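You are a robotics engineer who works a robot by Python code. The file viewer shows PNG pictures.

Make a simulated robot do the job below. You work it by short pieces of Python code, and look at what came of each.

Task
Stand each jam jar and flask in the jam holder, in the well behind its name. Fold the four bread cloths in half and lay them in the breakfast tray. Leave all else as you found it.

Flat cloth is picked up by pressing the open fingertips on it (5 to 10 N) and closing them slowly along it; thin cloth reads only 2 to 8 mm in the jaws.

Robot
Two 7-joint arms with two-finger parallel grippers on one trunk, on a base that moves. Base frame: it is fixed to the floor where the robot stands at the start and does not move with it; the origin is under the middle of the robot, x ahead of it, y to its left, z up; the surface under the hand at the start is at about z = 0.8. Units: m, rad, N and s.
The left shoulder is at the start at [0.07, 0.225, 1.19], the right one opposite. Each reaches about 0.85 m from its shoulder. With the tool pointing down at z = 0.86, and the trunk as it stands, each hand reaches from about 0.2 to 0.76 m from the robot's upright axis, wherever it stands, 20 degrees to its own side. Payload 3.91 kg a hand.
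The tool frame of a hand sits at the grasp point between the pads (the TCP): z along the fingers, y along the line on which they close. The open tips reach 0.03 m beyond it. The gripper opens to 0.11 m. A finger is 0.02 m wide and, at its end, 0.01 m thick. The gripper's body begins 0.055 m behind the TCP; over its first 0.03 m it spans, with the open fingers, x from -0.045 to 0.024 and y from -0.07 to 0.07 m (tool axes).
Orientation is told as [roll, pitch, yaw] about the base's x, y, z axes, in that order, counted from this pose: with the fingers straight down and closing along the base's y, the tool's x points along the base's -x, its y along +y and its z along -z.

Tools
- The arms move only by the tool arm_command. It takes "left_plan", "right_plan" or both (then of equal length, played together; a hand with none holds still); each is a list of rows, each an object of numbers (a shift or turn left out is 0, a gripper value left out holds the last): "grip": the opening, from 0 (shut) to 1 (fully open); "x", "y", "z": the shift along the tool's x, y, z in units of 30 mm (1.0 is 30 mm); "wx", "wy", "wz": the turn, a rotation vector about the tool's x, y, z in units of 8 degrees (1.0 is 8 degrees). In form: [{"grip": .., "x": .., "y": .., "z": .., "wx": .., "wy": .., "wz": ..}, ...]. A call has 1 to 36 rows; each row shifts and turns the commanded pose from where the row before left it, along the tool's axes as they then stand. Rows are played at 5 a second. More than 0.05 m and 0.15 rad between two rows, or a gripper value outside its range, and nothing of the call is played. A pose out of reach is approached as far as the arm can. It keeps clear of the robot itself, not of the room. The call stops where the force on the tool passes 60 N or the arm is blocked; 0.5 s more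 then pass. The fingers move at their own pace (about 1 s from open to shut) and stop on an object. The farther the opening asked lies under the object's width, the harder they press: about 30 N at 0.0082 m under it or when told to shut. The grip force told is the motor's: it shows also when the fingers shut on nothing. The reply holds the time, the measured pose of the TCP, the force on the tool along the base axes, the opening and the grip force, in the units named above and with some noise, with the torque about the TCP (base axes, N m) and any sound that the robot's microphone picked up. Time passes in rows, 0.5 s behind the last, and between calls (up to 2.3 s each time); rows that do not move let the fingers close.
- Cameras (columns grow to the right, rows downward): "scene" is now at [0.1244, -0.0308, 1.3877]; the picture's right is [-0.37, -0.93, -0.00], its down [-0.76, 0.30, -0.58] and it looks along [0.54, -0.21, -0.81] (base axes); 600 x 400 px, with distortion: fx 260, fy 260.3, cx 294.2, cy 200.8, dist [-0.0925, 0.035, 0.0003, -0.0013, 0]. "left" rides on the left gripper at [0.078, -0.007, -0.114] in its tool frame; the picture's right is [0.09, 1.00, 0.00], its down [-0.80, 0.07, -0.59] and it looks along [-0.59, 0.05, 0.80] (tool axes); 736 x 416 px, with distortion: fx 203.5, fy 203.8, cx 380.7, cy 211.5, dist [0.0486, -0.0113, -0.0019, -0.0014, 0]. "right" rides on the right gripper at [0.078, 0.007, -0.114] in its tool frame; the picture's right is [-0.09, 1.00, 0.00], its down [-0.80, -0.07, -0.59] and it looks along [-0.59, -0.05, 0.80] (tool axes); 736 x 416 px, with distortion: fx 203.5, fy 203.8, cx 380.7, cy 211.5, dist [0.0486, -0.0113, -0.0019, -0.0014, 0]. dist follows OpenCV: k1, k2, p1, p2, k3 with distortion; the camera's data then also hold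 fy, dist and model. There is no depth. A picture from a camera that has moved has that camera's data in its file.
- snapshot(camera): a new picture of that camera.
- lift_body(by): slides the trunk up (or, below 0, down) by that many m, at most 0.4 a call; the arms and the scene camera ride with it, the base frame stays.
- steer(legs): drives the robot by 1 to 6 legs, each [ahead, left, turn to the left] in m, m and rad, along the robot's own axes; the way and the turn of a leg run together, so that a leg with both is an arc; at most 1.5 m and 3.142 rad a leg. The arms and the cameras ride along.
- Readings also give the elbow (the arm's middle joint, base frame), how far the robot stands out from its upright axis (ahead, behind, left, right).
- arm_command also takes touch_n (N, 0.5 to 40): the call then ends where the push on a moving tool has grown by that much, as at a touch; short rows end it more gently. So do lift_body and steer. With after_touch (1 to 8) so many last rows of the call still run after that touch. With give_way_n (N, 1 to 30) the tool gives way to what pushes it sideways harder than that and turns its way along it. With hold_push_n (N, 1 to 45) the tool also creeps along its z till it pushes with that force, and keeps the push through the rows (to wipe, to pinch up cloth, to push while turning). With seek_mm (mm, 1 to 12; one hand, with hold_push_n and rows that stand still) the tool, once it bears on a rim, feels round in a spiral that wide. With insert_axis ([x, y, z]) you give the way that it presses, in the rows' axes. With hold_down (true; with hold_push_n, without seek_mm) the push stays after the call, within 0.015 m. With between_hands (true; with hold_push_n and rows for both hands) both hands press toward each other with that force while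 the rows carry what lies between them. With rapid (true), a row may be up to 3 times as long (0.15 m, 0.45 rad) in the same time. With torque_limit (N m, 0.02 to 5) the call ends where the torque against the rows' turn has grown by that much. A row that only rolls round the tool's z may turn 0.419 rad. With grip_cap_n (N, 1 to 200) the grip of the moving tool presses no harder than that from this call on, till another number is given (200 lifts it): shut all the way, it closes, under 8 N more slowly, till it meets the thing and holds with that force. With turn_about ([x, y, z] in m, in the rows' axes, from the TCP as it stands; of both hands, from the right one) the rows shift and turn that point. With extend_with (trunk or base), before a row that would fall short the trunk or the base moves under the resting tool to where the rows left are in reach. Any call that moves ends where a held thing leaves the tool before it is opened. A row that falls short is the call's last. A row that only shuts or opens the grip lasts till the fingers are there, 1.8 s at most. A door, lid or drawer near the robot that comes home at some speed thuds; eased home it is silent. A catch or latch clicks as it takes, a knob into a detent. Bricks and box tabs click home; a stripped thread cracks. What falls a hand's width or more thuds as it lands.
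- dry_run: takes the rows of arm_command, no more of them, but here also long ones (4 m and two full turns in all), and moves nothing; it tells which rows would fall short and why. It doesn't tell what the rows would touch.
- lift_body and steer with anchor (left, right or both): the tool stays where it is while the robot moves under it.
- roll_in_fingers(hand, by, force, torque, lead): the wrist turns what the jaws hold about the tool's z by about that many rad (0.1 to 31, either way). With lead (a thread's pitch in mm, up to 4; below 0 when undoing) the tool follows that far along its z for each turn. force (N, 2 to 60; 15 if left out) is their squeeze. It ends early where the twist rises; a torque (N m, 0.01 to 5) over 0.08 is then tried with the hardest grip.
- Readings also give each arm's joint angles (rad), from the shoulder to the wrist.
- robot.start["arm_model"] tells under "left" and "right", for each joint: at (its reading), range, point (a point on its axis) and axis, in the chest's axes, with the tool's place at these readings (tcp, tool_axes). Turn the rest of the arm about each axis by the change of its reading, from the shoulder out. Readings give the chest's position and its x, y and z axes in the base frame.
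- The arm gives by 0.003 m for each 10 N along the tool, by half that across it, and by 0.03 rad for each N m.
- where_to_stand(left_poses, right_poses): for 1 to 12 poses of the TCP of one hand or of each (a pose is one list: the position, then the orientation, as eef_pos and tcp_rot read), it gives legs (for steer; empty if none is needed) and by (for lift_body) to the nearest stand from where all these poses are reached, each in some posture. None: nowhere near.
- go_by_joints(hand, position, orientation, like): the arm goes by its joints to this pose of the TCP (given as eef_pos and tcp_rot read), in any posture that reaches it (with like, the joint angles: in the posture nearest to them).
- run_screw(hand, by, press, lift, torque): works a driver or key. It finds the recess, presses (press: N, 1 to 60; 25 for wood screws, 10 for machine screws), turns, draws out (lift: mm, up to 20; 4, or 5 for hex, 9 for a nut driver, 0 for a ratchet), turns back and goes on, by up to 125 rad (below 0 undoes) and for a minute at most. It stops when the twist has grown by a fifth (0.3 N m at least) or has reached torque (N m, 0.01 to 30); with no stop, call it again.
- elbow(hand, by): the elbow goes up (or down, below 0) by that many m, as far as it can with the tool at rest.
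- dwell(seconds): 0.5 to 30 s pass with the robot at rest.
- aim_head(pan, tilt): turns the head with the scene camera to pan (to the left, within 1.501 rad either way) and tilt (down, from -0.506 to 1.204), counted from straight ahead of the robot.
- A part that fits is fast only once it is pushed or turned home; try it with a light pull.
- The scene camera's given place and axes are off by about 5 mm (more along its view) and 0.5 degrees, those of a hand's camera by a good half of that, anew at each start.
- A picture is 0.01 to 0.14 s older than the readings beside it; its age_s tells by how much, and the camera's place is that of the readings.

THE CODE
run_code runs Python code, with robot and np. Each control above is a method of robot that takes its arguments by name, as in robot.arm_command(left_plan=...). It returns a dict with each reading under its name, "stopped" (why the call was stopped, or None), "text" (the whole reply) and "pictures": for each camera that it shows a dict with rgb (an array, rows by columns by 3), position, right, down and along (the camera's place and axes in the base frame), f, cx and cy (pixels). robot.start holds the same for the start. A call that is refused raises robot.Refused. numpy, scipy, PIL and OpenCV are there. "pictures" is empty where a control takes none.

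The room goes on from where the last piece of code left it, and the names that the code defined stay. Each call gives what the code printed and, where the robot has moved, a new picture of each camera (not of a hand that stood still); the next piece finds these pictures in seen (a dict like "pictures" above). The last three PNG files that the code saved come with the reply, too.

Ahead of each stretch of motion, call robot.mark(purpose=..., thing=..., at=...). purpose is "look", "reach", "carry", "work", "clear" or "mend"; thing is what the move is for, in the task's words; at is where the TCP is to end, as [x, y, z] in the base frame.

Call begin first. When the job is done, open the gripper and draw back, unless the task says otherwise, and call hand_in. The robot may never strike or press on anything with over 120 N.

Request:
begin()

```text
The code runs in /workdir/runs/start0.
time: 0.0
left_eef_pos: [0.4803, -0.0263, 1.0171]
left_tcp_rot: [0.002, 0.0, 0.0]
left_wrist_force: [0.0, 0.0, 0.0]
left_ft_torque: [0.0, 0.0, 0.0]
left_width: 0.11
left_grasp_force: 0.1
left_joint angles: [2.468, -0.124, -2.433, 1.635, -0.515, 0.829, -2.892]
left_elbow: [0.267, 0.175, 1.412]
right_eef_pos: [0.3737, -0.4879, 0.9535]
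right_tcp_rot: [0.002, 0.0, 0.0]
right_wrist_force: [0.0, 0.0, 0.0]
right_ft_torque: [0.0, 0.0, 0.0]
right_width: 0.11
right_grasp_force: 0.1
right_joint angles: [-0.031, 1.99, -0.216, 1.88, -1.201, 0.323, 1.902]
right_elbow: [0.093, -0.501, 1.307]
trunk travel left (down, up): [-0.685, 0.255]
robot x, y, heading: [0.001, 0.0022, -0.002]
stands out: [0.53, 0.26, 0.28, 0.57]
chest position: [0.0041, -0.0028, 1.1896]
chest axes: [[1.0, 0.0, -0.0034], [0.0, 1.0, 0.0024], [0.0034, -0.0024, 1.0]]
head pan, tilt: [-0.375, 0.948]
at 0 s; pictures: scene, right, left
```

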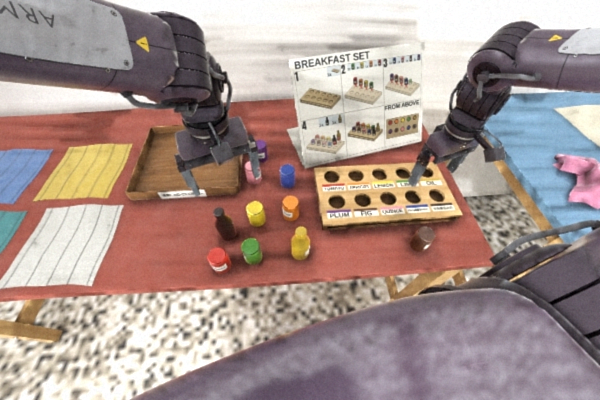

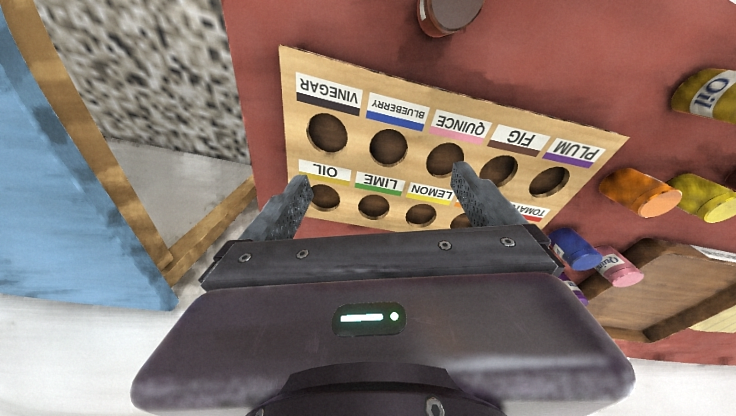

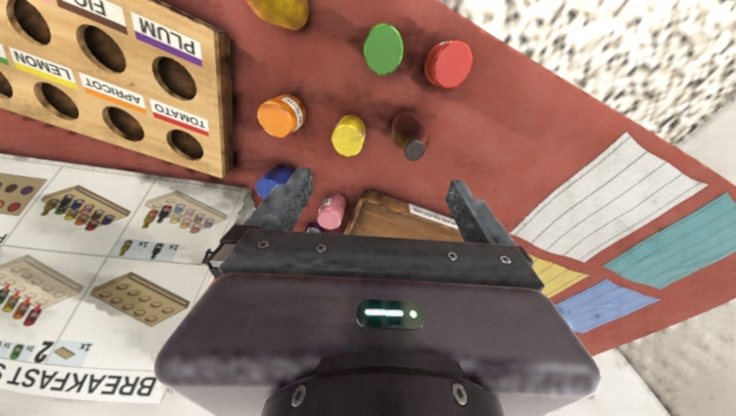

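```python
import cv2, json, os
from PIL import Image
print(robot.start.keys())
for k,p in robot.start['pictures'].items():
    print(k,{a:(b if a!='rgb' else b.shape) for a,b in p.items()})
print(robot.start['arm_model'])
def save(p,name,scale=3,crop=None):
    im=p['rgb'] if isinstance(p,dict) else p
    if crop: im=im[crop[1]:crop[3],crop[0]:crop[2]]
    im=cv2.resize(im,None,fx=scale,fy=scale,interpolation=cv2.INTER_CUBIC)
    Image.fromarray(im).save(name)
P0=robot.start['pictures']
save(P0['scene'],'s0.png',3)
save(P0['left'],'l0.png',2.5)
save(P0['right'],'r0.png',2.5)
print([m for m in dir(robot) if not m.startswith('_')])
```

```text
dict_keys(['stopped', 'text', 'time', 'left_eef_pos', 'left_tcp_rot', 'left_wrist_force', 'left_ft_torque', 'left_width', 'left_grasp_force', 'left_joint angles', 'left_elbow', 'right_eef_pos', 'right_tcp_rot', 'right_wrist_force', 'right_ft_torque', 'right_width', 'right_grasp_force', 'right_joint angles', 'right_elbow', 'trunk travel left (down, up)', 'robot x, y, heading', 'stands out', 'chest position', 'chest axes', 'head pan, tilt', 'pictures', 'arm_model'])
scene {'position': array([ 0.1244, -0.0308,  1.3877]), 'right': array([-0.367 , -0.9302, -0.001 ]), 'down': array([-0.7576,  0.2995, -0.5799]), 'along': array([ 0.5397, -0.2121, -0.8147]), 'f': 260.0, 'cx': 294.2, 'cy': 200.8, 'fy': 260.3, 'dist': array([-0.0925,  0.035 ,  0.0003, -0.0013,  0.    ]), 'model': 'radial', 'age_s': 0.027, 'rgb': (400, 600, 3)}
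right {'position': array([ 0.2957, -0.4822,  1.0668]), 'right': array([0.0887, 0.9961, 0.002 ]), 'down': array([ 0.8006, -0.0725,  0.5948]), 'along': array([ 0.5927, -0.0512, -0.8039]), 'f': 203.5, 'cx': 380.7, 'cy': 211.5, 'fy': 203.8, 'dist': array([ 0.0486, -0.0113, -0.0019, -0.0014,  0.    ]), 'model': 'radial', 'age_s': 0.029, 'rgb': (416, 736, 3)}
left {'position': array([ 0.4019, -0.0329,  1.13  ]), 'right': array([-8.760e-02,  9.962e-01,  4.000e-04]), 'down': array([0.8013, 0.0703, 0.5941]), 'along': array([ 0.5917,  0.0523, -0.8044]), 'f': 203.5, 'cx': 380.7, 'cy': 211.5, 'fy': 203.8, 'dist': array([ 0.0486, -0.0113, -0.0019, -0.0014,  0.    ]), 'model': 'radial', 'age_s': 0.024, 'rgb': (416, 736, 3)}
{'left': {'at': [2.46755, -0.12444, -2.43264, 1.63555, -0.51522, 0.82868, -2.89271], 'range': [[-1.15192, 2.96706], [-0.40143, 2.56563], [-2.56563, 2.56563], [0.03491, 2.51327], [-1.46608, 1.46608], [-2.00713, 2.00713], [-3.00197, 3.00197]], 'point': [[0.0659, 0.1578, 0.0], [0.0659, 0.2278, -0.0001], [0.1214, 0.2168, 0.0699], [0.2618, 0.1782, 0.2225], [0.4183, -0.0069, 0.0713], [0.4722, -0.0208, 0.021], [0.4725, -0.021, -0.034]], 'axis': [[0.0, -1.0, 0.0024], [-0.7834, 0.0015, 0.6215], [-0.6166, 0.1223, -0.7777], [0.5687, 0.7524, -0.3326], [-0.6505, 0.1639, -0.7416], [0.2467, 0.9691, -0.0023], [-0.006, 0.0039, 1.0]], 'slides': [False, False, False, False, False, False, False], 'tcp': [0.4733, -0.0215, -0.169], 'tool_axes': [[-1.0, 0.0004, -0.006], [0.0004, 1.0, -0.0039], [0.006, -0.0039, -1.0]]}, 'right': {'at': [-0.03107, 1.9902, -0.21572, 1.88007, -1.20131, 0.32341, 1.90293], 'range': [[-1.15192, 2.96706], [-0.40143, 2.56563], [-2.56563, 2.56563], [0.03491, 2.51327], [-1.46608, 1.46608], [-2.00713, 2.00713], [-3.00197, 3.00197]], 'point': [[0.0659, -0.1522, 0.0008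], [0.0659, -0.2222, 0.001], [0.0669, -0.3043, 0.0378], [0.0887, -0.4976, 0.1193], [0.3575, -0.4602, 0.0299], [0.3657, -0.4829, -0.0411], [0.3661, -0.483, -0.0961]], 'axis': [[0.0, -1.0, 0.0024], [-0.9996, 0.0001, 0.0277], [0.0113, -0.9124, 0.4092], [0.2387, 0.3998, 0.885], [0.3063, -0.8958, 0.3221], [0.9455, 0.3255, 0.006], [0.0071, -0.0023, -1.0]], 'slides': [False, False, False, False, False, False, False], 'tcp': [0.3671, -0.4833, -0.2311], 'tool_axes': [[-1.0, 0.0007, -0.0071], [0.0007, 1.0, -0.0023], [0.0071, -0.0023, -1.0]]}}
['Refused', 'start']
at 0 s; pictures: s0.png, l0.png, r0.png
```

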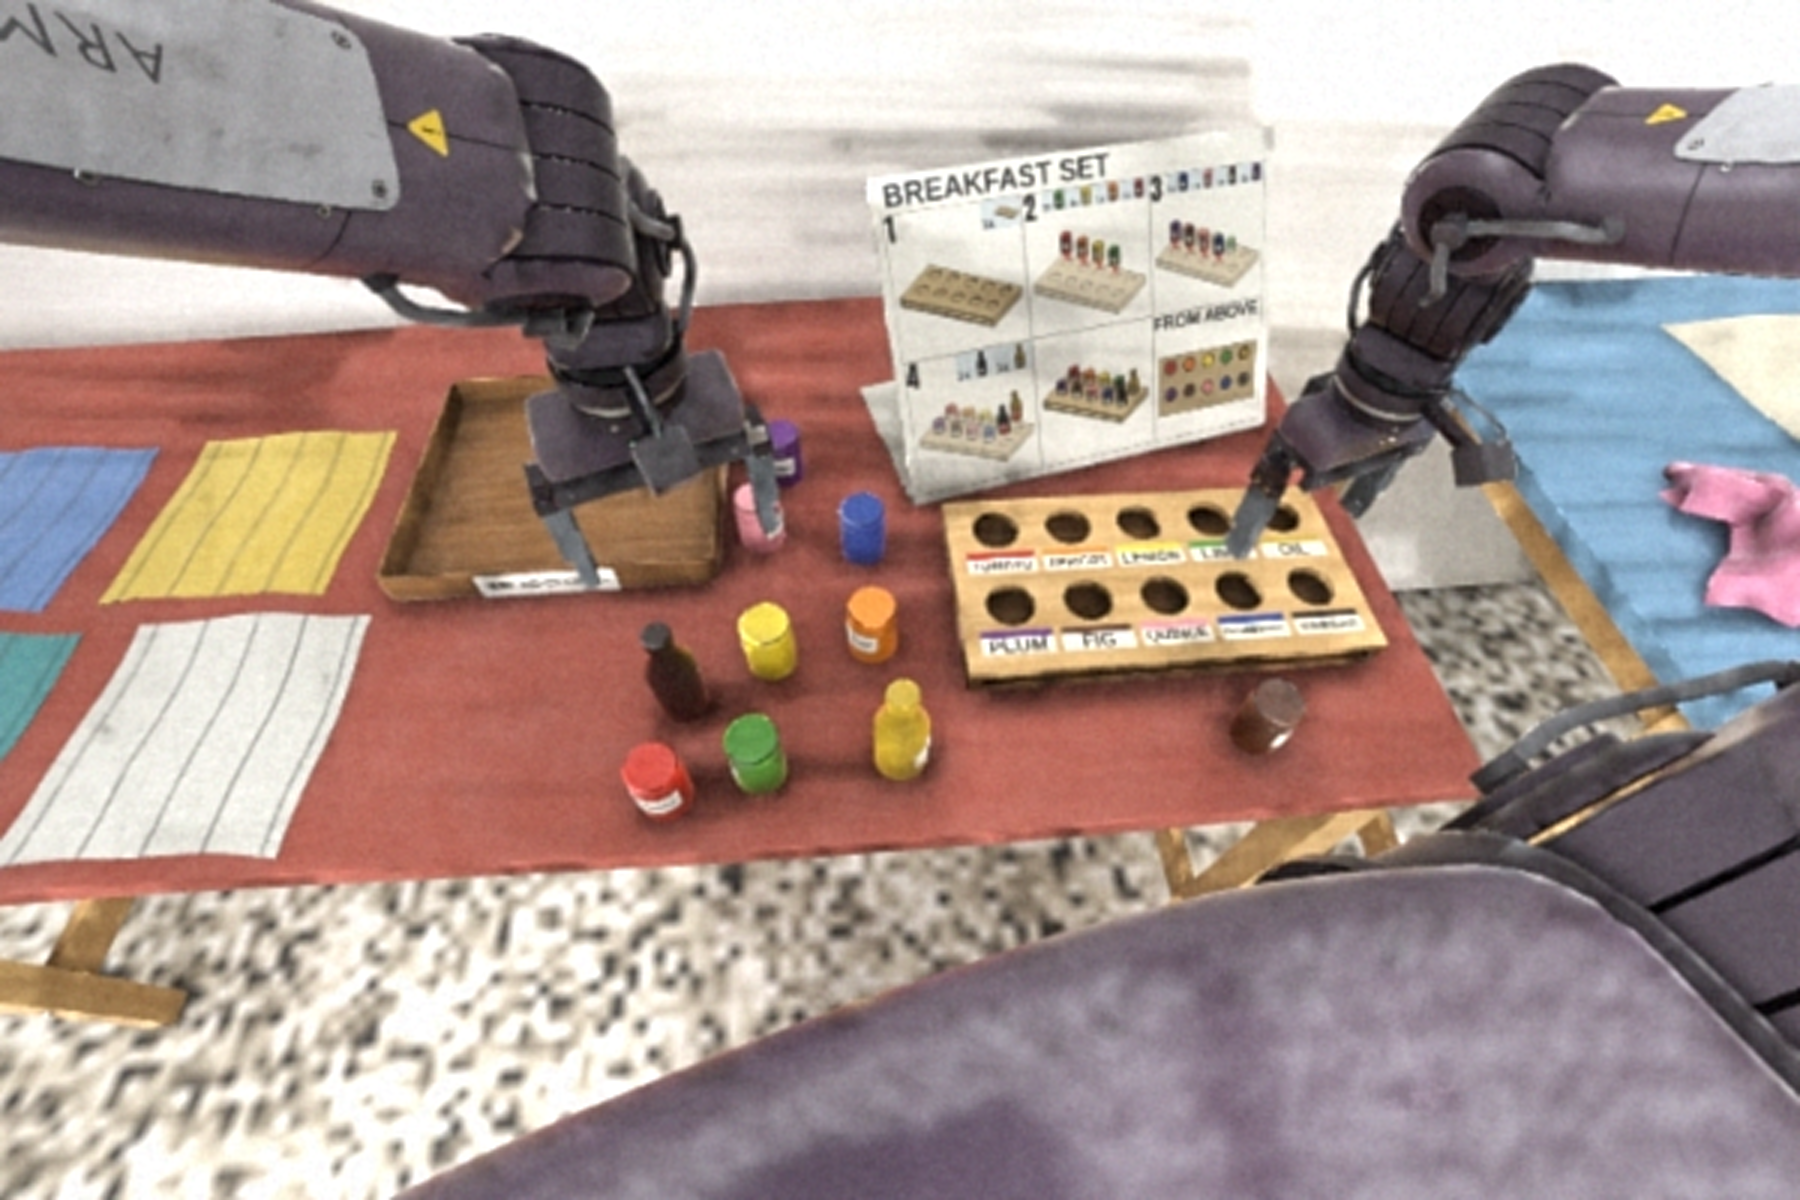

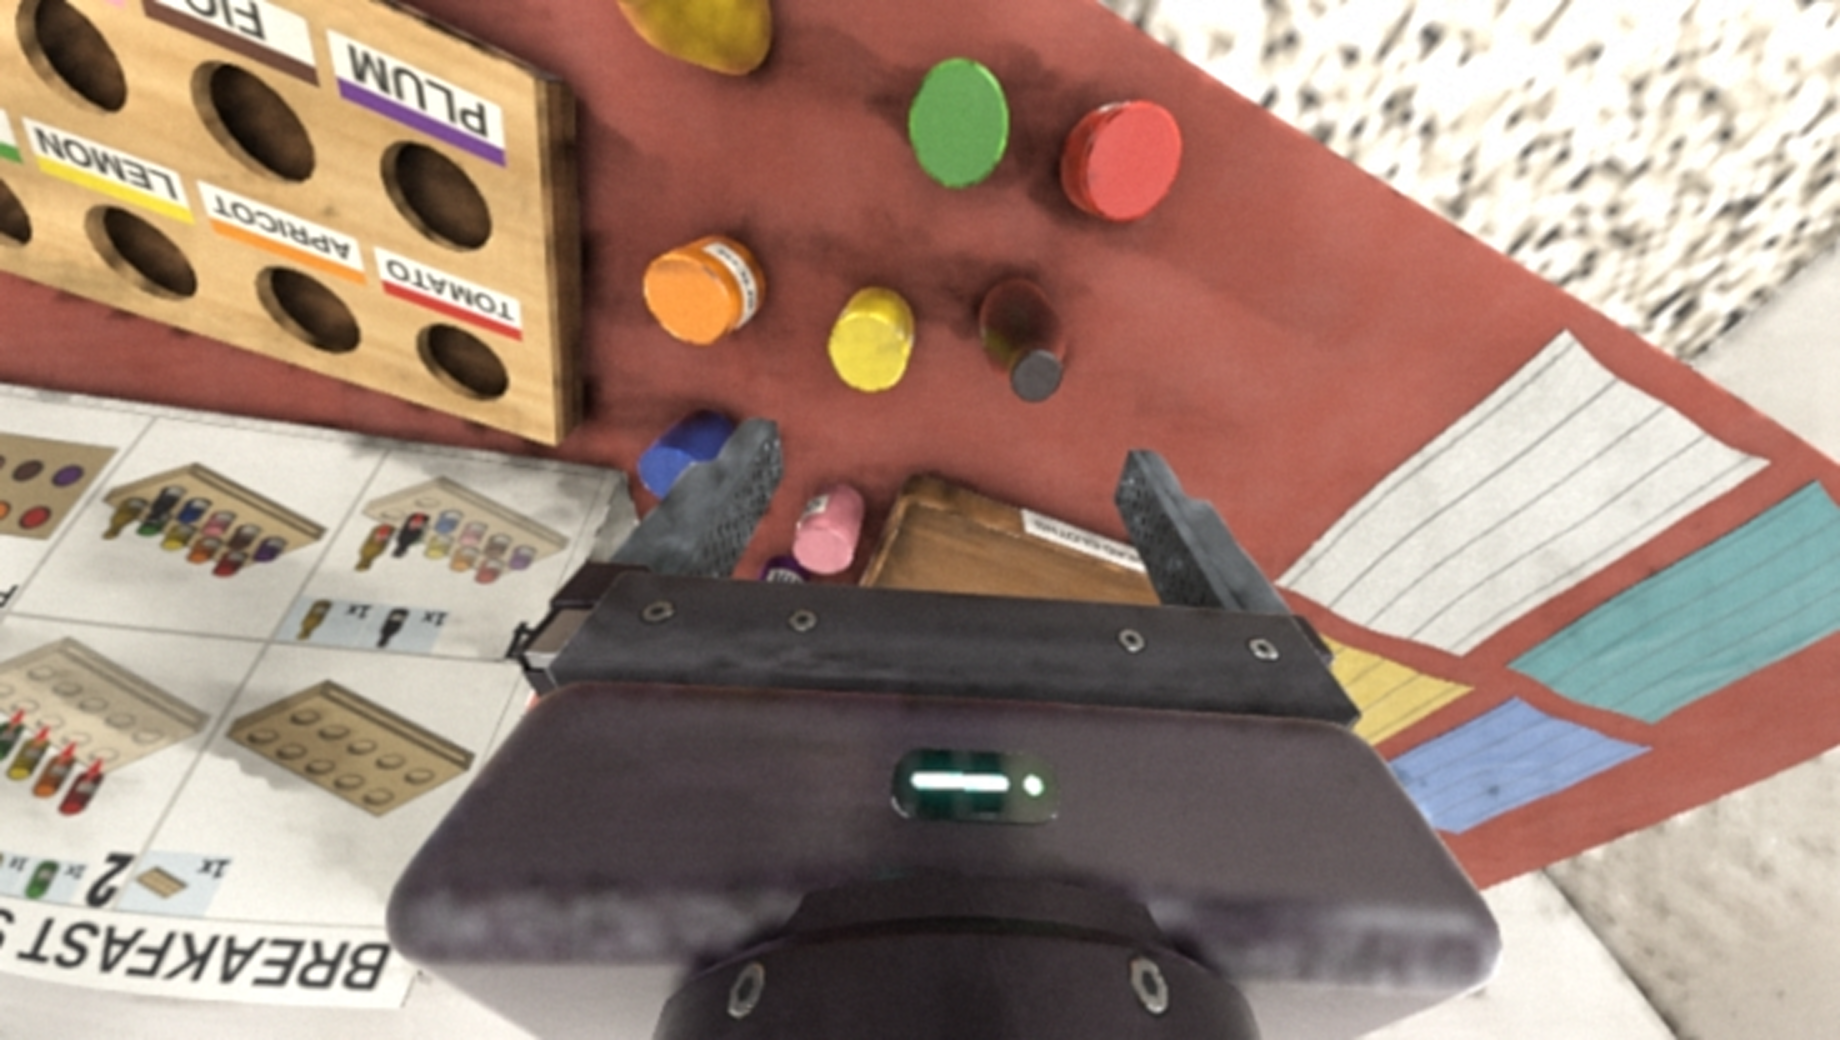

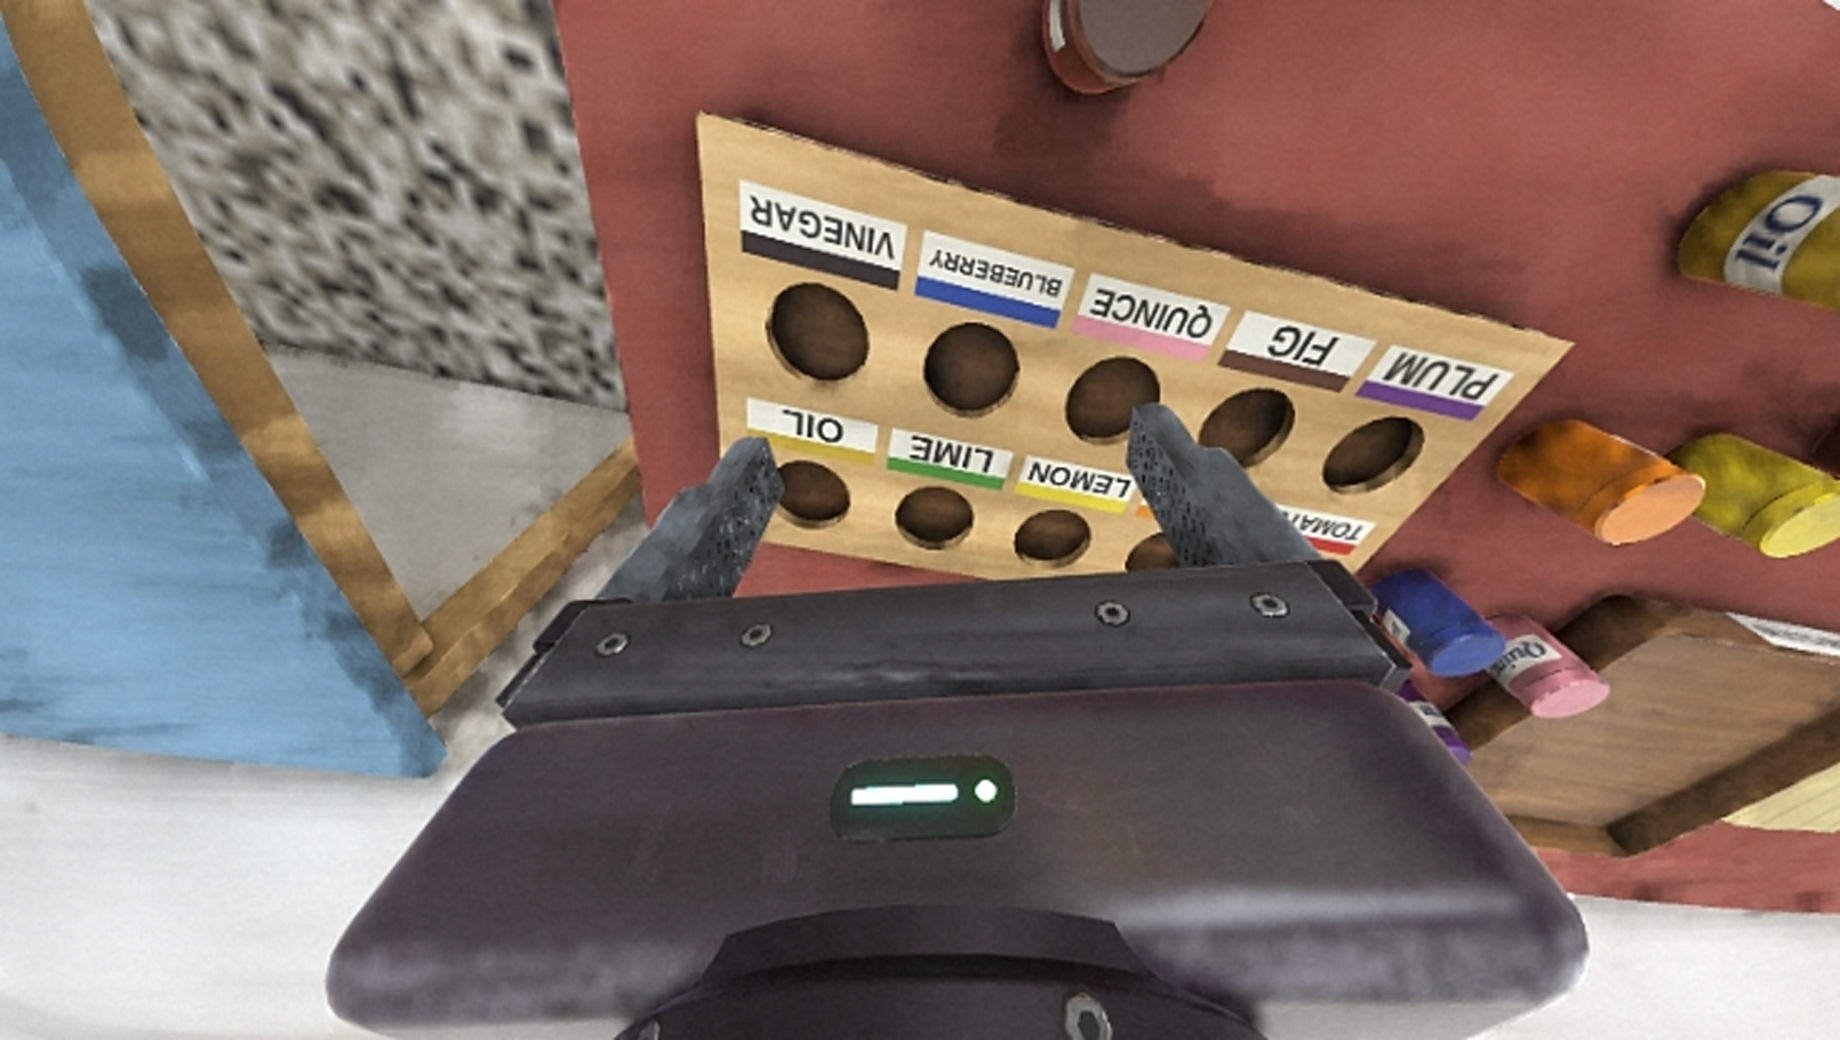

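```python
from scipy.spatial.transform import Rotation as Rot
from scipy.optimize import least_squares
def Kof(p): return np.array([[p['f'],0,p['cx']],[0,p['fy'],p['cy']],[0,0,1.]])
def Rof(p):
    R=np.array([p['right'],p['down'],p['along']],float)
    U,S,Vt=np.linalg.svd(R); return U@Vt
def proj(p,X):
    X=np.atleast_2d(np.asarray(X,float)); c=(X-p['position'])@Rof(p).T
    x=c[:,0]/c[:,2]; y=c[:,1]/c[:,2]; k1,k2,p1,p2,k3=p['dist']; r2=x*x+y*y
    f=1+k1*r2+k2*r2**2+k3*r2**3
    xd=x*f+2*p1*x*y+p2*(r2+2*x*x); yd=y*f+p1*(r2+2*y*y)+2*p2*x*y
    uv=np.stack([p['f']*xd+p['cx'],p['fy']*yd+p['cy']],1)
    uv[(c[:,2]<=0.01)|(r2>4.6)]=-1e4
    return uv
def ray(p,uv):
    uv=np.atleast_2d(np.asarray(uv,float))
    n=cv2.undistortPointsIter(uv.reshape(-1,1,2),Kof(p),np.array(p['dist'],float),None,None,(cv2.TERM_CRITERIA_COUNT|cv2.TERM_CRITERIA_EPS,60,1e-10)).reshape(-1,2)
    d=np.c_[n,np.ones(len(n))]@Rof(p); return d/np.linalg.norm(d,axis=1,keepdims=True)
def onz(p,uv,z):
    d=ray(p,uv); t=(z-p['position'][2])/d[:,2]; return p['position']+d*t[:,None]
def tri(obs):
    A=np.zeros((3,3));b=np.zeros(3)
    for p,uv in obs:
        d=ray(p,uv)[0]; M=np.eye(3)-np.outer(d,d); A+=M; b+=M@p['position']
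    X=np.linalg.solve(A,b)
    return X,[np.round(proj(p,X)[0]-np.array(uv),1) for p,uv in obs]
def ortho(p,z,xr,yr,res=0.001,grid=0.05,name=None):
    xs=np.arange(xr[1],xr[0],-res); ys=np.arange(yr[1],yr[0],-res)
    XX,YY=np.meshgrid(xs,ys,indexing='ij')
    uv=proj(p,np.c_[XX.ravel(),YY.ravel(),np.full(XX.size,z)]).reshape(*XX.shape,2).astype(np.float32)
    im=cv2.remap(p['rgb'],uv[...,0],uv[...,1],cv2.INTER_CUBIC)
    if grid:
        im=im.copy()
        for x in np.arange(np.ceil(xr[0]/grid)*grid,xr[1],grid):
            r=int(round((xr[1]-x)/res)); 
            cv2.putText(im,'%.2f'%x,(0,r),0,0.4,(0,255,255),1)
            for y in np.arange(np.ceil(yr[0]/grid)*grid,yr[1],grid):
                c=int(round((yr[1]-y)/res)); cv2.drawMarker(im,(c,r),(0,255,255),cv2.MARKER_CROSS,6,1)
        for y in np.arange(np.ceil(yr[0]/grid)*grid,yr[1],grid):
            c=int(round((yr[1]-y)/res)); cv2.putText(im,'%.2f'%y,(c-16,12),0,0.4,(0,255,255),1)
    if name: Image.fromarray(im).save(name)
    return im
def snap(cam,n=4):
    ims=[]
    for i in range(n):
        r=robot.snapshot(camera=cam); p=r['pictures'][cam]; ims.append(p['rgb'].astype(np.float32))
    p=dict(p); p['rgb']=np.clip(np.mean(ims,0)+0.5,0,255).astype(np.uint8); return p
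r=robot.snapshot(camera='scene'); print(r['text'])
S0=snap('scene',6); L0=snap('left',4); R0=snap('right',4)
print(S0['position'],L0['position'],R0['position'])
ortho(S0,0.8,(0.1,1.1),(-0.9,0.8),0.001,name='o1.png')
save(S0,'s0.png',6,(200,30,500,290))
```

```text
taken
[ 0.1244 -0.0308  1.3877] [ 0.4019 -0.0329  1.13  ] [ 0.2957 -0.4822  1.0668]
at 0 s; pictures: o1.png, s0.png
```

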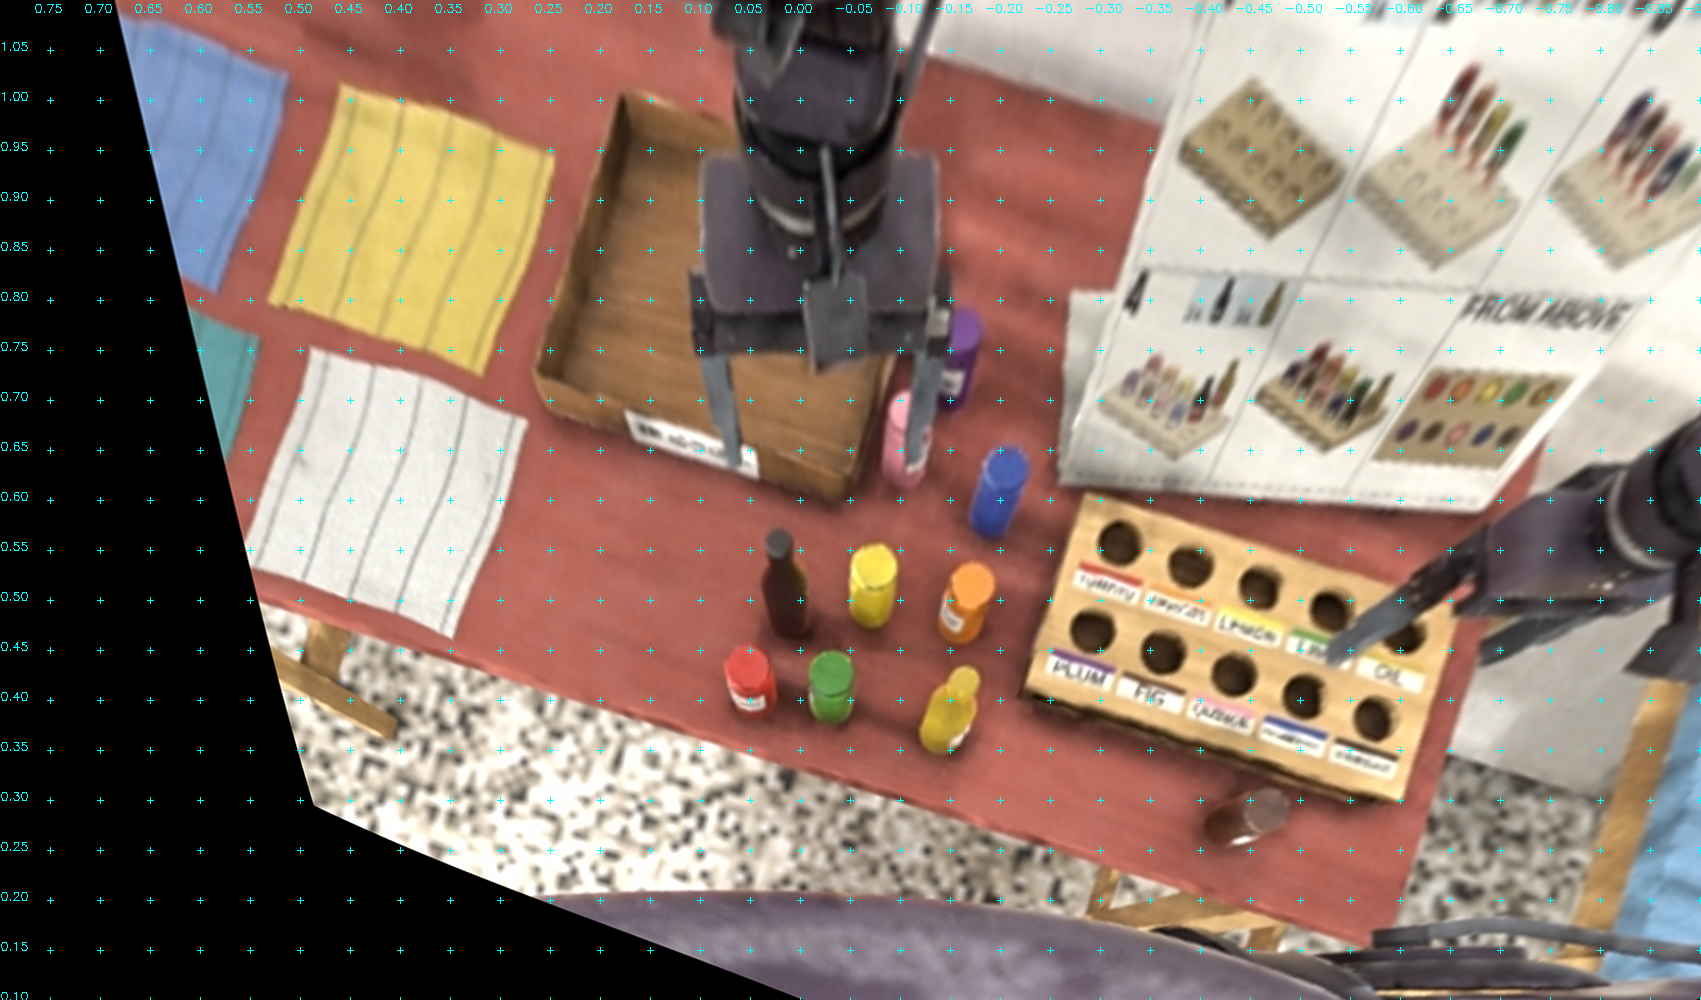

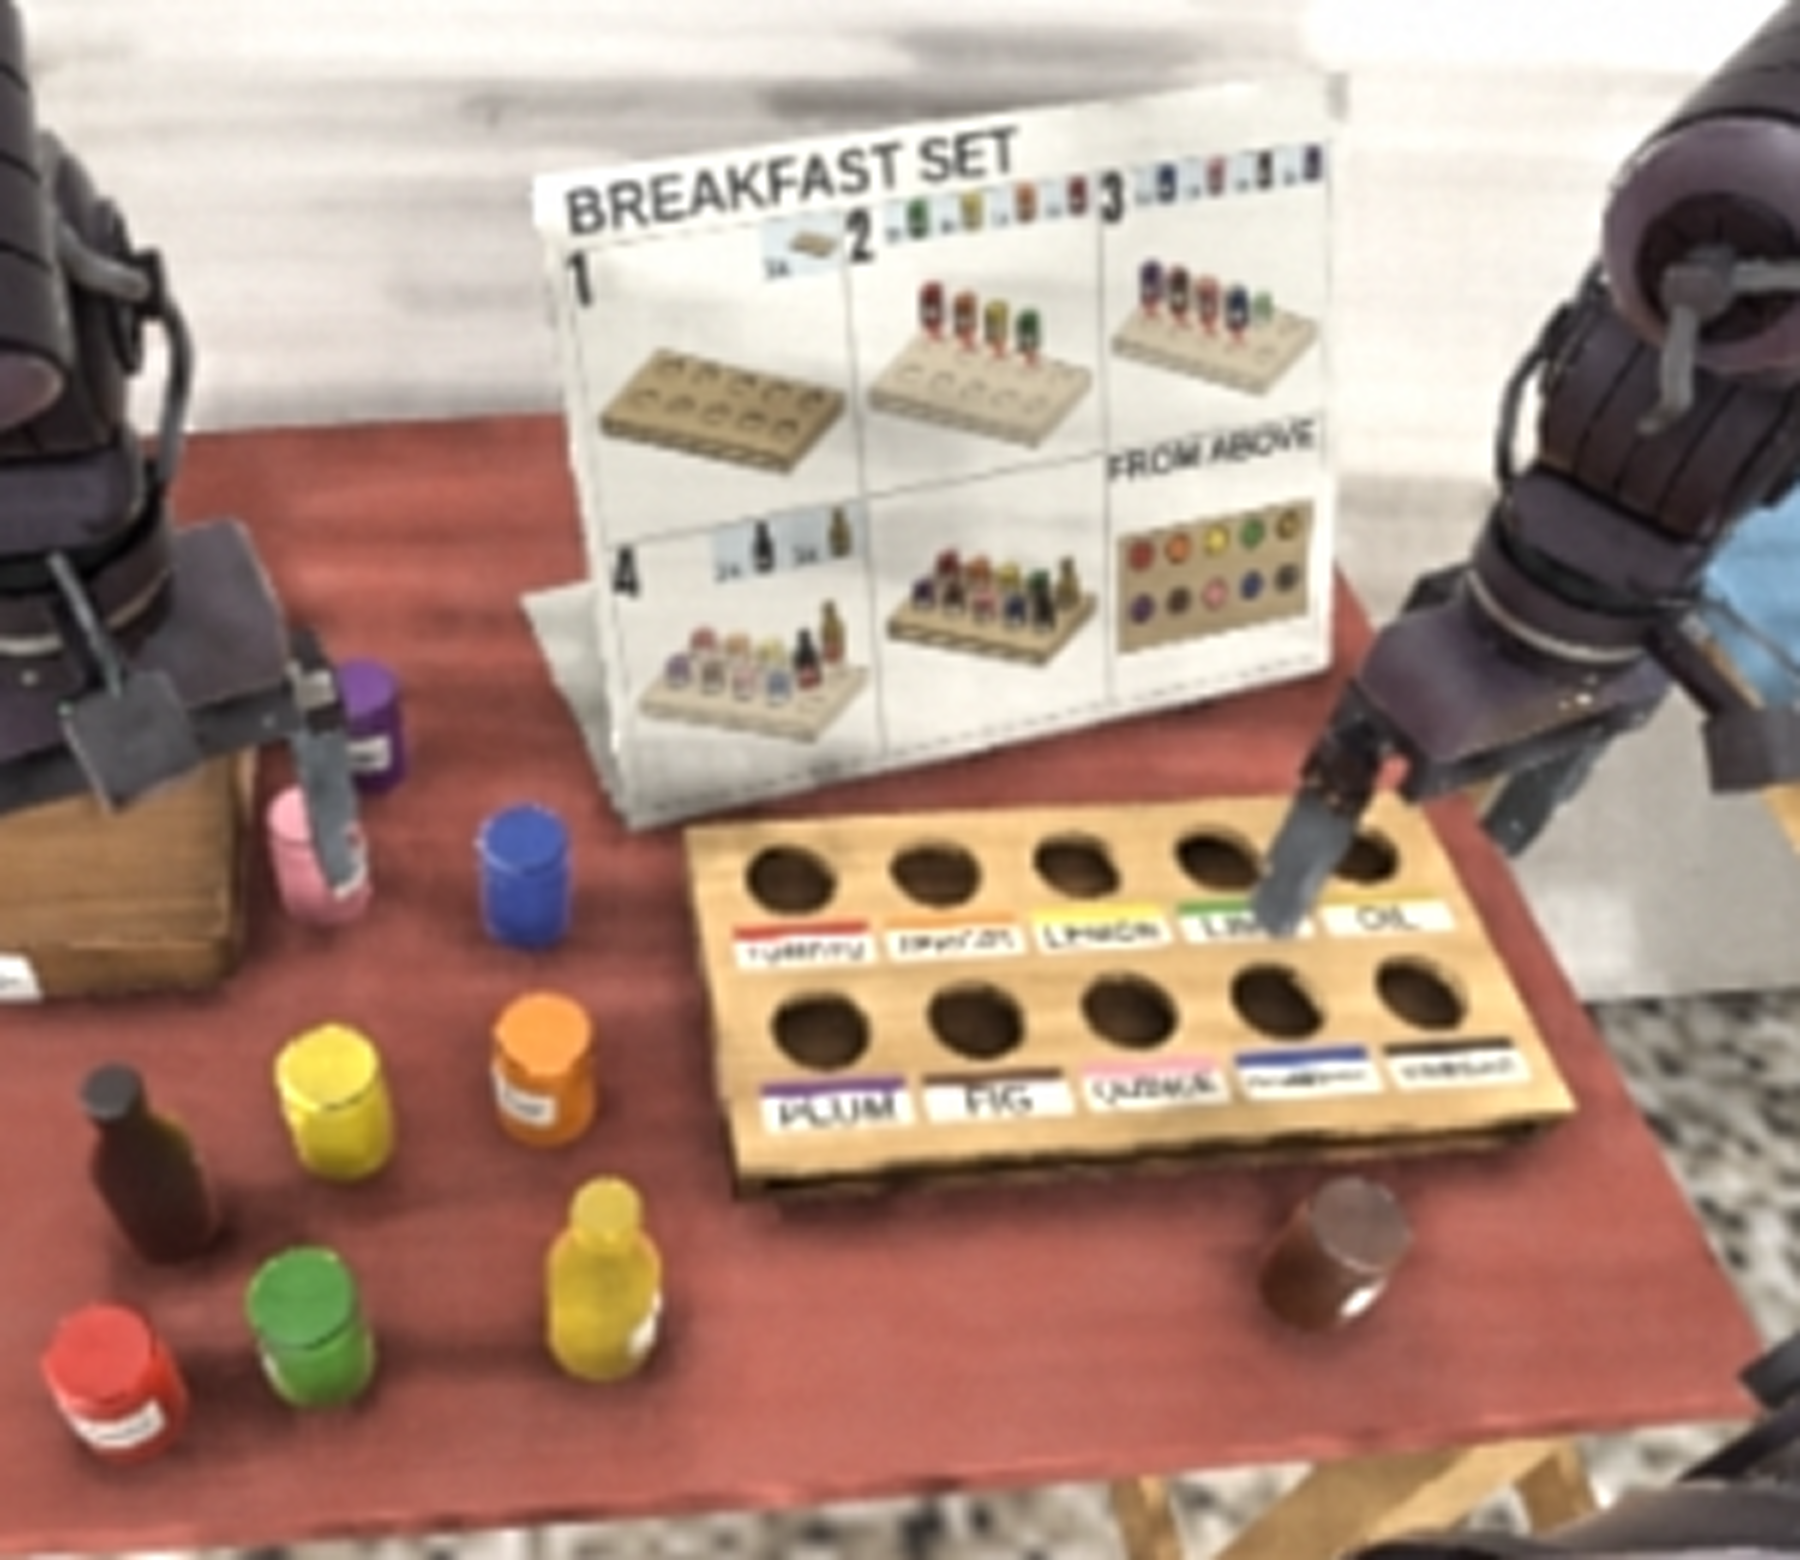

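```python
def px(X,Y,s,off=(0,0)): return ((X+0.5)/s-0.5+off[0],(Y+0.5)/s-0.5+off[1])
l=lambda x,y:(L0,px(x,y,2.5)); rr=lambda x,y:(R0,px(x,y,2.5)); s=lambda x,y:(S0,px(x,y,6,(200,30)))
obs={'cNL':[l(537,82),rr(1574,343),s(735,1175)],'cFL':[l(557,445),s(686,828)],'cNR':[rr(698,112),s(1578,1108)],
'plum':[l(436,196),rr(1373,455),s(820,1030)],'fig':[l(253,121),rr(1246,428),s(976,1020)],'quince':[l(72,50),rr(1113,400),s(1130,1011)],
'blue':[rr(971,369),s(1277,1001)],'vin':[rr(818,331),s(1421,993)],'tom':[l(463,362),s(790,879)],'apr':[l(308,309),s(934,873)],
'lemon':[l(141,251),rr(1052,538),s(1076,866)],'lime':[rr(934,517),s(1218,860)],
'Jred':[l(1133,160),s(102,1350)],'Jgreen':[l(960,122),s(303,1294)],'Jyel':[l(868,349),rr(1805,525),s(328,1063)],'Jor':[l(688,297),rr(1650,508),s(543,1030)],
'Jblue':[rr(1465,656),s(524,837)],'Jpink':[l(823,548),rr(1572,697)],'Jvin':[l(1036,374),s(111,1090)]}
for k,o in obs.items():
    X,e=tri(o); print(k,np.round(X,4),e)
ortho(R0,0.825,(0.22,0.62),(-0.68,-0.15),0.0004,grid=0.05,name='o1.png')
ortho(L0,0.825,(0.22,0.62),(-0.68,-0.15),0.0004,grid=0.05,name='o2.png')
```

```text
cNL [ 0.3979 -0.2128  0.8291] [array([-0.2, -2.3]), array([-1.5,  3.2]), array([0.2, 0.6])]
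cFL [ 0.5794 -0.2707  0.8315] [array([-0.7,  1. ]), array([-0.1,  0.6])]
cNR [ 0.2844 -0.5637  0.8417] [array([3.9, 4.5]), array([1.5, 0.5])]
plum [ 0.4474 -0.2771  0.83  ] [array([-0.6, -0.2]), array([-0.3,  3. ]), array([0.2, 1.4])]
fig [ 0.4264 -0.3443  0.8291] [array([-1. , -0.1]), array([-0.2,  3.4]), array([0.3, 1.7])]
quince [ 0.4055 -0.4119  0.8276] [array([-2.1, -0. ]), array([-0.2,  3.6]), array([0.1, 1.9])]
blue [ 0.3837 -0.4796  0.8301] [array([0.9, 4.5]), array([1.1, 1.6])]
vin [ 0.3608 -0.545   0.8328] [array([2.5, 5.4]), array([1.6, 1.6])]
tom [ 0.5297 -0.3013  0.8338] [array([-1.2,  1.3]), array([-0.2,  0.8])]
apr [ 0.5084 -0.3668  0.8339] [array([-1.2,  1.3]), array([-0.1,  0.8])]
lemon [ 0.4888 -0.4385  0.8268] [array([0.8, 1.2]), array([0.4, 2.4]), array([0.7, 1.5])]
lime [ 0.4695 -0.5082  0.824 ] [array([-0. ,  2.7]), array([0.3, 1.3])]
Jred [0.4011 0.0431 0.8619] [array([-0.2, -0.1]), array([-0.1, -0. ])]
Jgreen [ 0.3951 -0.0311  0.8638] [array([-0.9, -0.1]), array([-0.4,  0.1])]
Jyel [ 0.492  -0.0703  0.8551] [array([-0.3,  1.4]), array([0.7, 1.9]), array([0.4, 1.6])]
Jor [ 0.4739 -0.1576  0.8564] [array([-0.5,  0.4]), array([-0.1,  3. ]), array([0.2, 1.7])]
Jblue [ 0.5813 -0.1892  0.8547] [array([-0. ,  1.7]), array([0.1, 1. ])]
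Jpink [ 0.6276 -0.1022  0.854 ] [array([ 0.2, -0.4]), array([-0. ,  0.5])]
Jvin [0.4774 0.0112 0.9082] [array([0.4, 0.2]), array([0.2, 0. ])]
at 0 s; pictures: o1.png, o2.png
```

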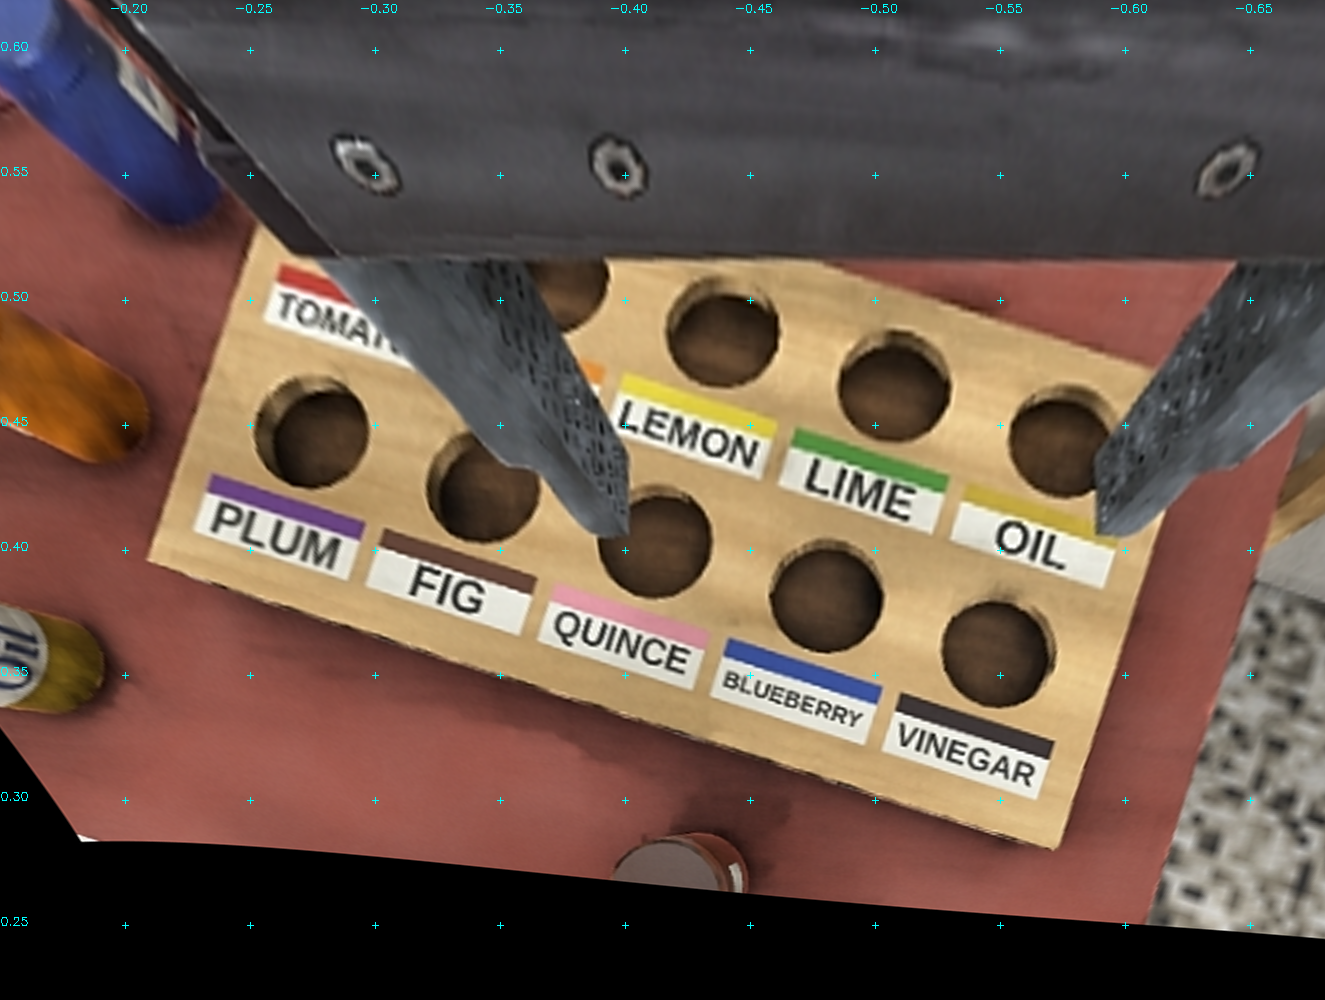

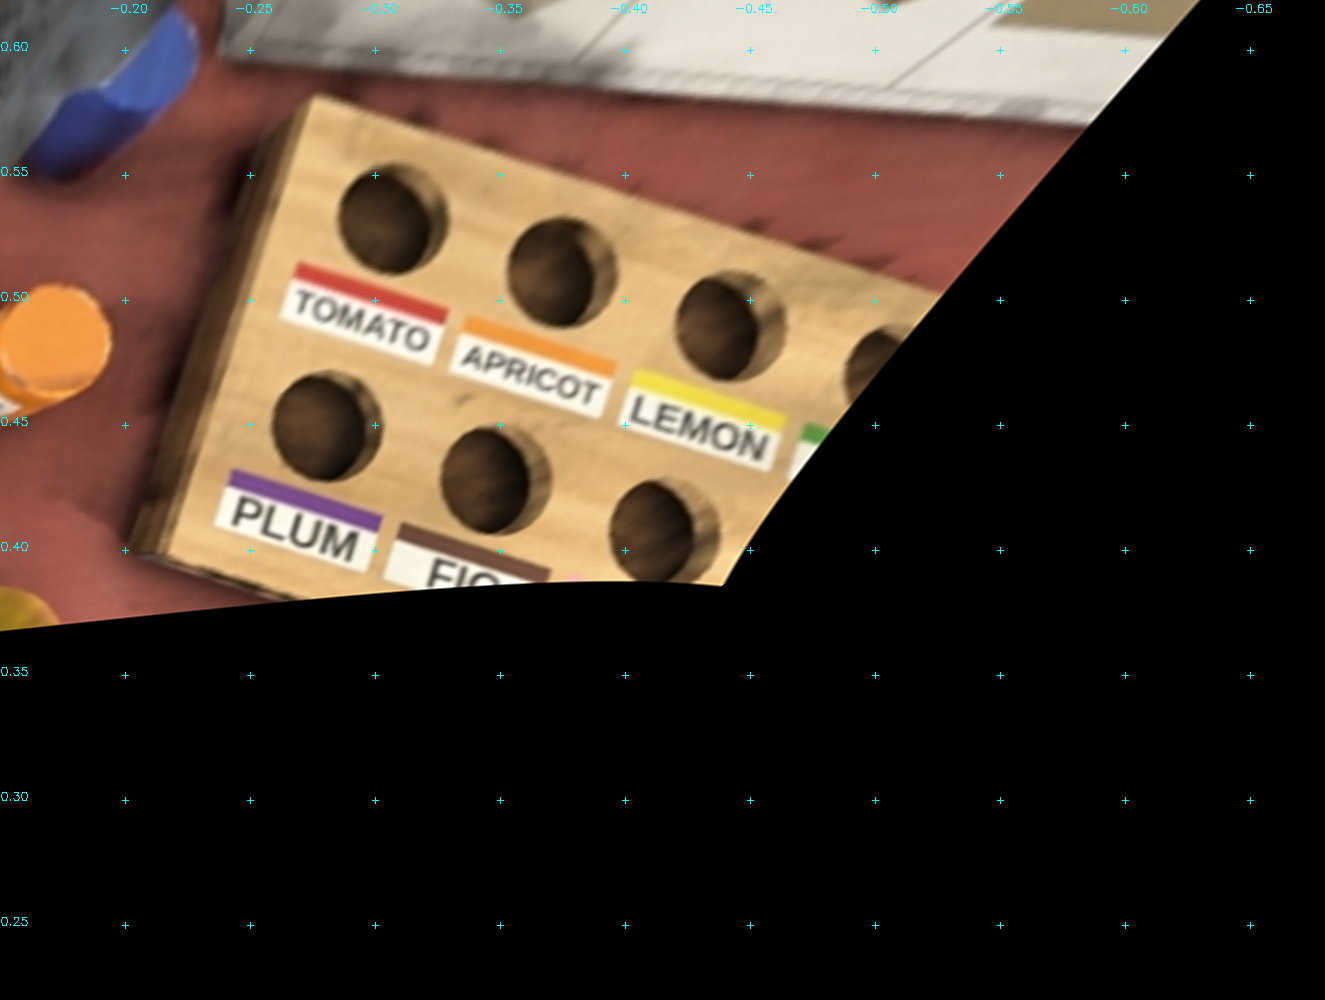

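```python
RD=np.diag([-1.,1,-1])
def Rrpy(rpy): return Rot.from_euler('xyz',rpy).as_matrix()@RD
def rpyR(R): return Rot.from_matrix(R@RD).as_euler('xyz')
def Ryaw(deg,pitch=0,roll=0): return Rrpy(np.radians([roll,pitch,deg]))
last=robot.start
def pose(h,r=None):
    r=r or last
    return np.array(r[h+'_eef_pos'],float),Rrpy(r[h+'_tcp_rot'])
def overlay(p,pts,name,scale=6,crop=None,lines=None,col=(0,255,255)):
    crop=crop or (0,0,p['rgb'].shape[1],p['rgb'].shape[0])
    im=cv2.resize(p['rgb'][crop[1]:crop[3],crop[0]:crop[2]],None,fx=scale,fy=scale,interpolation=cv2.INTER_CUBIC)
    f=lambda uv:((uv-np.array(crop[:2])+0.5)*scale-0.5)
    if pts is not None and len(pts):
        for q in f(proj(p,pts)): cv2.circle(im,(int(round(q[0])),int(round(q[1]))),2,col,-1)
    for L in (lines or []):
        q=f(proj(p,L)); 
        if np.abs(q).max()<2e4: cv2.polylines(im,[np.round(q*16).astype(np.int32)],False,col,1,cv2.LINE_AA,4)
    if name: Image.fromarray(im).save(name)
    return im
for h,P in (('right',R0),('left',L0)):
    p,R=pose(h)
    print(h,(P['position']-p)@R, np.round(Rof(P)@R,4))
    pts=[p+R@np.array([sx*0.01,sy*yy,z]) for sx in(-1,1) for sy in(-1,1) for yy in (0.055,0.065) for z in (0.03,)]+[p+R@np.array([0.01,sy*0.055,z]) for sy in(-1,1) for z in (0.02,0.01,0,-0.01,-0.02)]
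    overlay(P,pts,h+'_f.png',6,(230,140,540,260))
js={'red':(0.401,0.043),'green':(0.395,-0.031),'yel':(0.492,-0.07),'or':(0.474,-0.158),'blue':(0.581,-0.189),'pink':(0.628,-0.102)}
print(onz(S0,[px(362,688,6,(200,30)),px(1360,1222,6,(200,30))],0.859), onz(S0,[px(607,1210,6,(200,30))],0.908))
print(robot.where_to_stand(right_poses=[[0.401,0.043,0.86,0,0,0.5],[0.71,-0.15,0.86,0,0,0],[0.71,-0.15,0.95,0,0,0],[0.27,-0.42,0.86,0,0,-0.3],[0.53,-0.3,0.87,0,0,-0.3],[0.445,-0.57,0.97,0,0,-0.3],[0.477,0.011,0.98,0,0,0]]))
# sign
print(tri([s(630,828),l(612,470)]), onz(S0,[px(630,828,6,(200,30)),px(1333,668,6,(200,30)),px(522,597,6,(200,30))],0.795))
print(tri([s(535,178),l(403,1006)]))
```

```text
right [ 0.078       0.00592659 -0.11328837] [[-0.0887  0.9961  0.    ]
 [-0.8006 -0.0713 -0.595 ]
 [-0.5926 -0.0528  0.8037]]
left [ 0.0784     -0.00637419 -0.11291297] [[ 0.0876  0.9962  0.0016]
 [-0.8013  0.0715 -0.5939]
 [-0.5918  0.0507  0.8045]]
[[ 0.70388148 -0.14936814  0.859     ]
 [ 0.27397805 -0.42243293  0.859     ]] [[ 0.36446745 -0.13976189  0.908     ]]
{'stopped': None, 'text': 'legs: [[0.075, 0.075, 0.0], [0.0, 0.0, 0.262]]\nby: 0.0', 'legs': [[0.075, 0.075, 0.0], [0.0, 0.0, 0.262]], 'by': 0.0, 'pictures': {}}
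(array([ 0.60365226, -0.25236779,  0.81596179]), [array([-0. ,  0.2]), array([-0.2,  0.4])]) [[ 0.62210807 -0.26098578  0.795     ]
 [ 0.59095718 -0.68833621  0.795     ]
 [ 0.81413294 -0.27364907  0.795     ]]
(array([ 0.77360831, -0.27260133,  1.05807848]), [array([0.4, 0.4]), array([0.5, 1. ])])
at 0 s; pictures: scene, right_f.png, left_f.png
```

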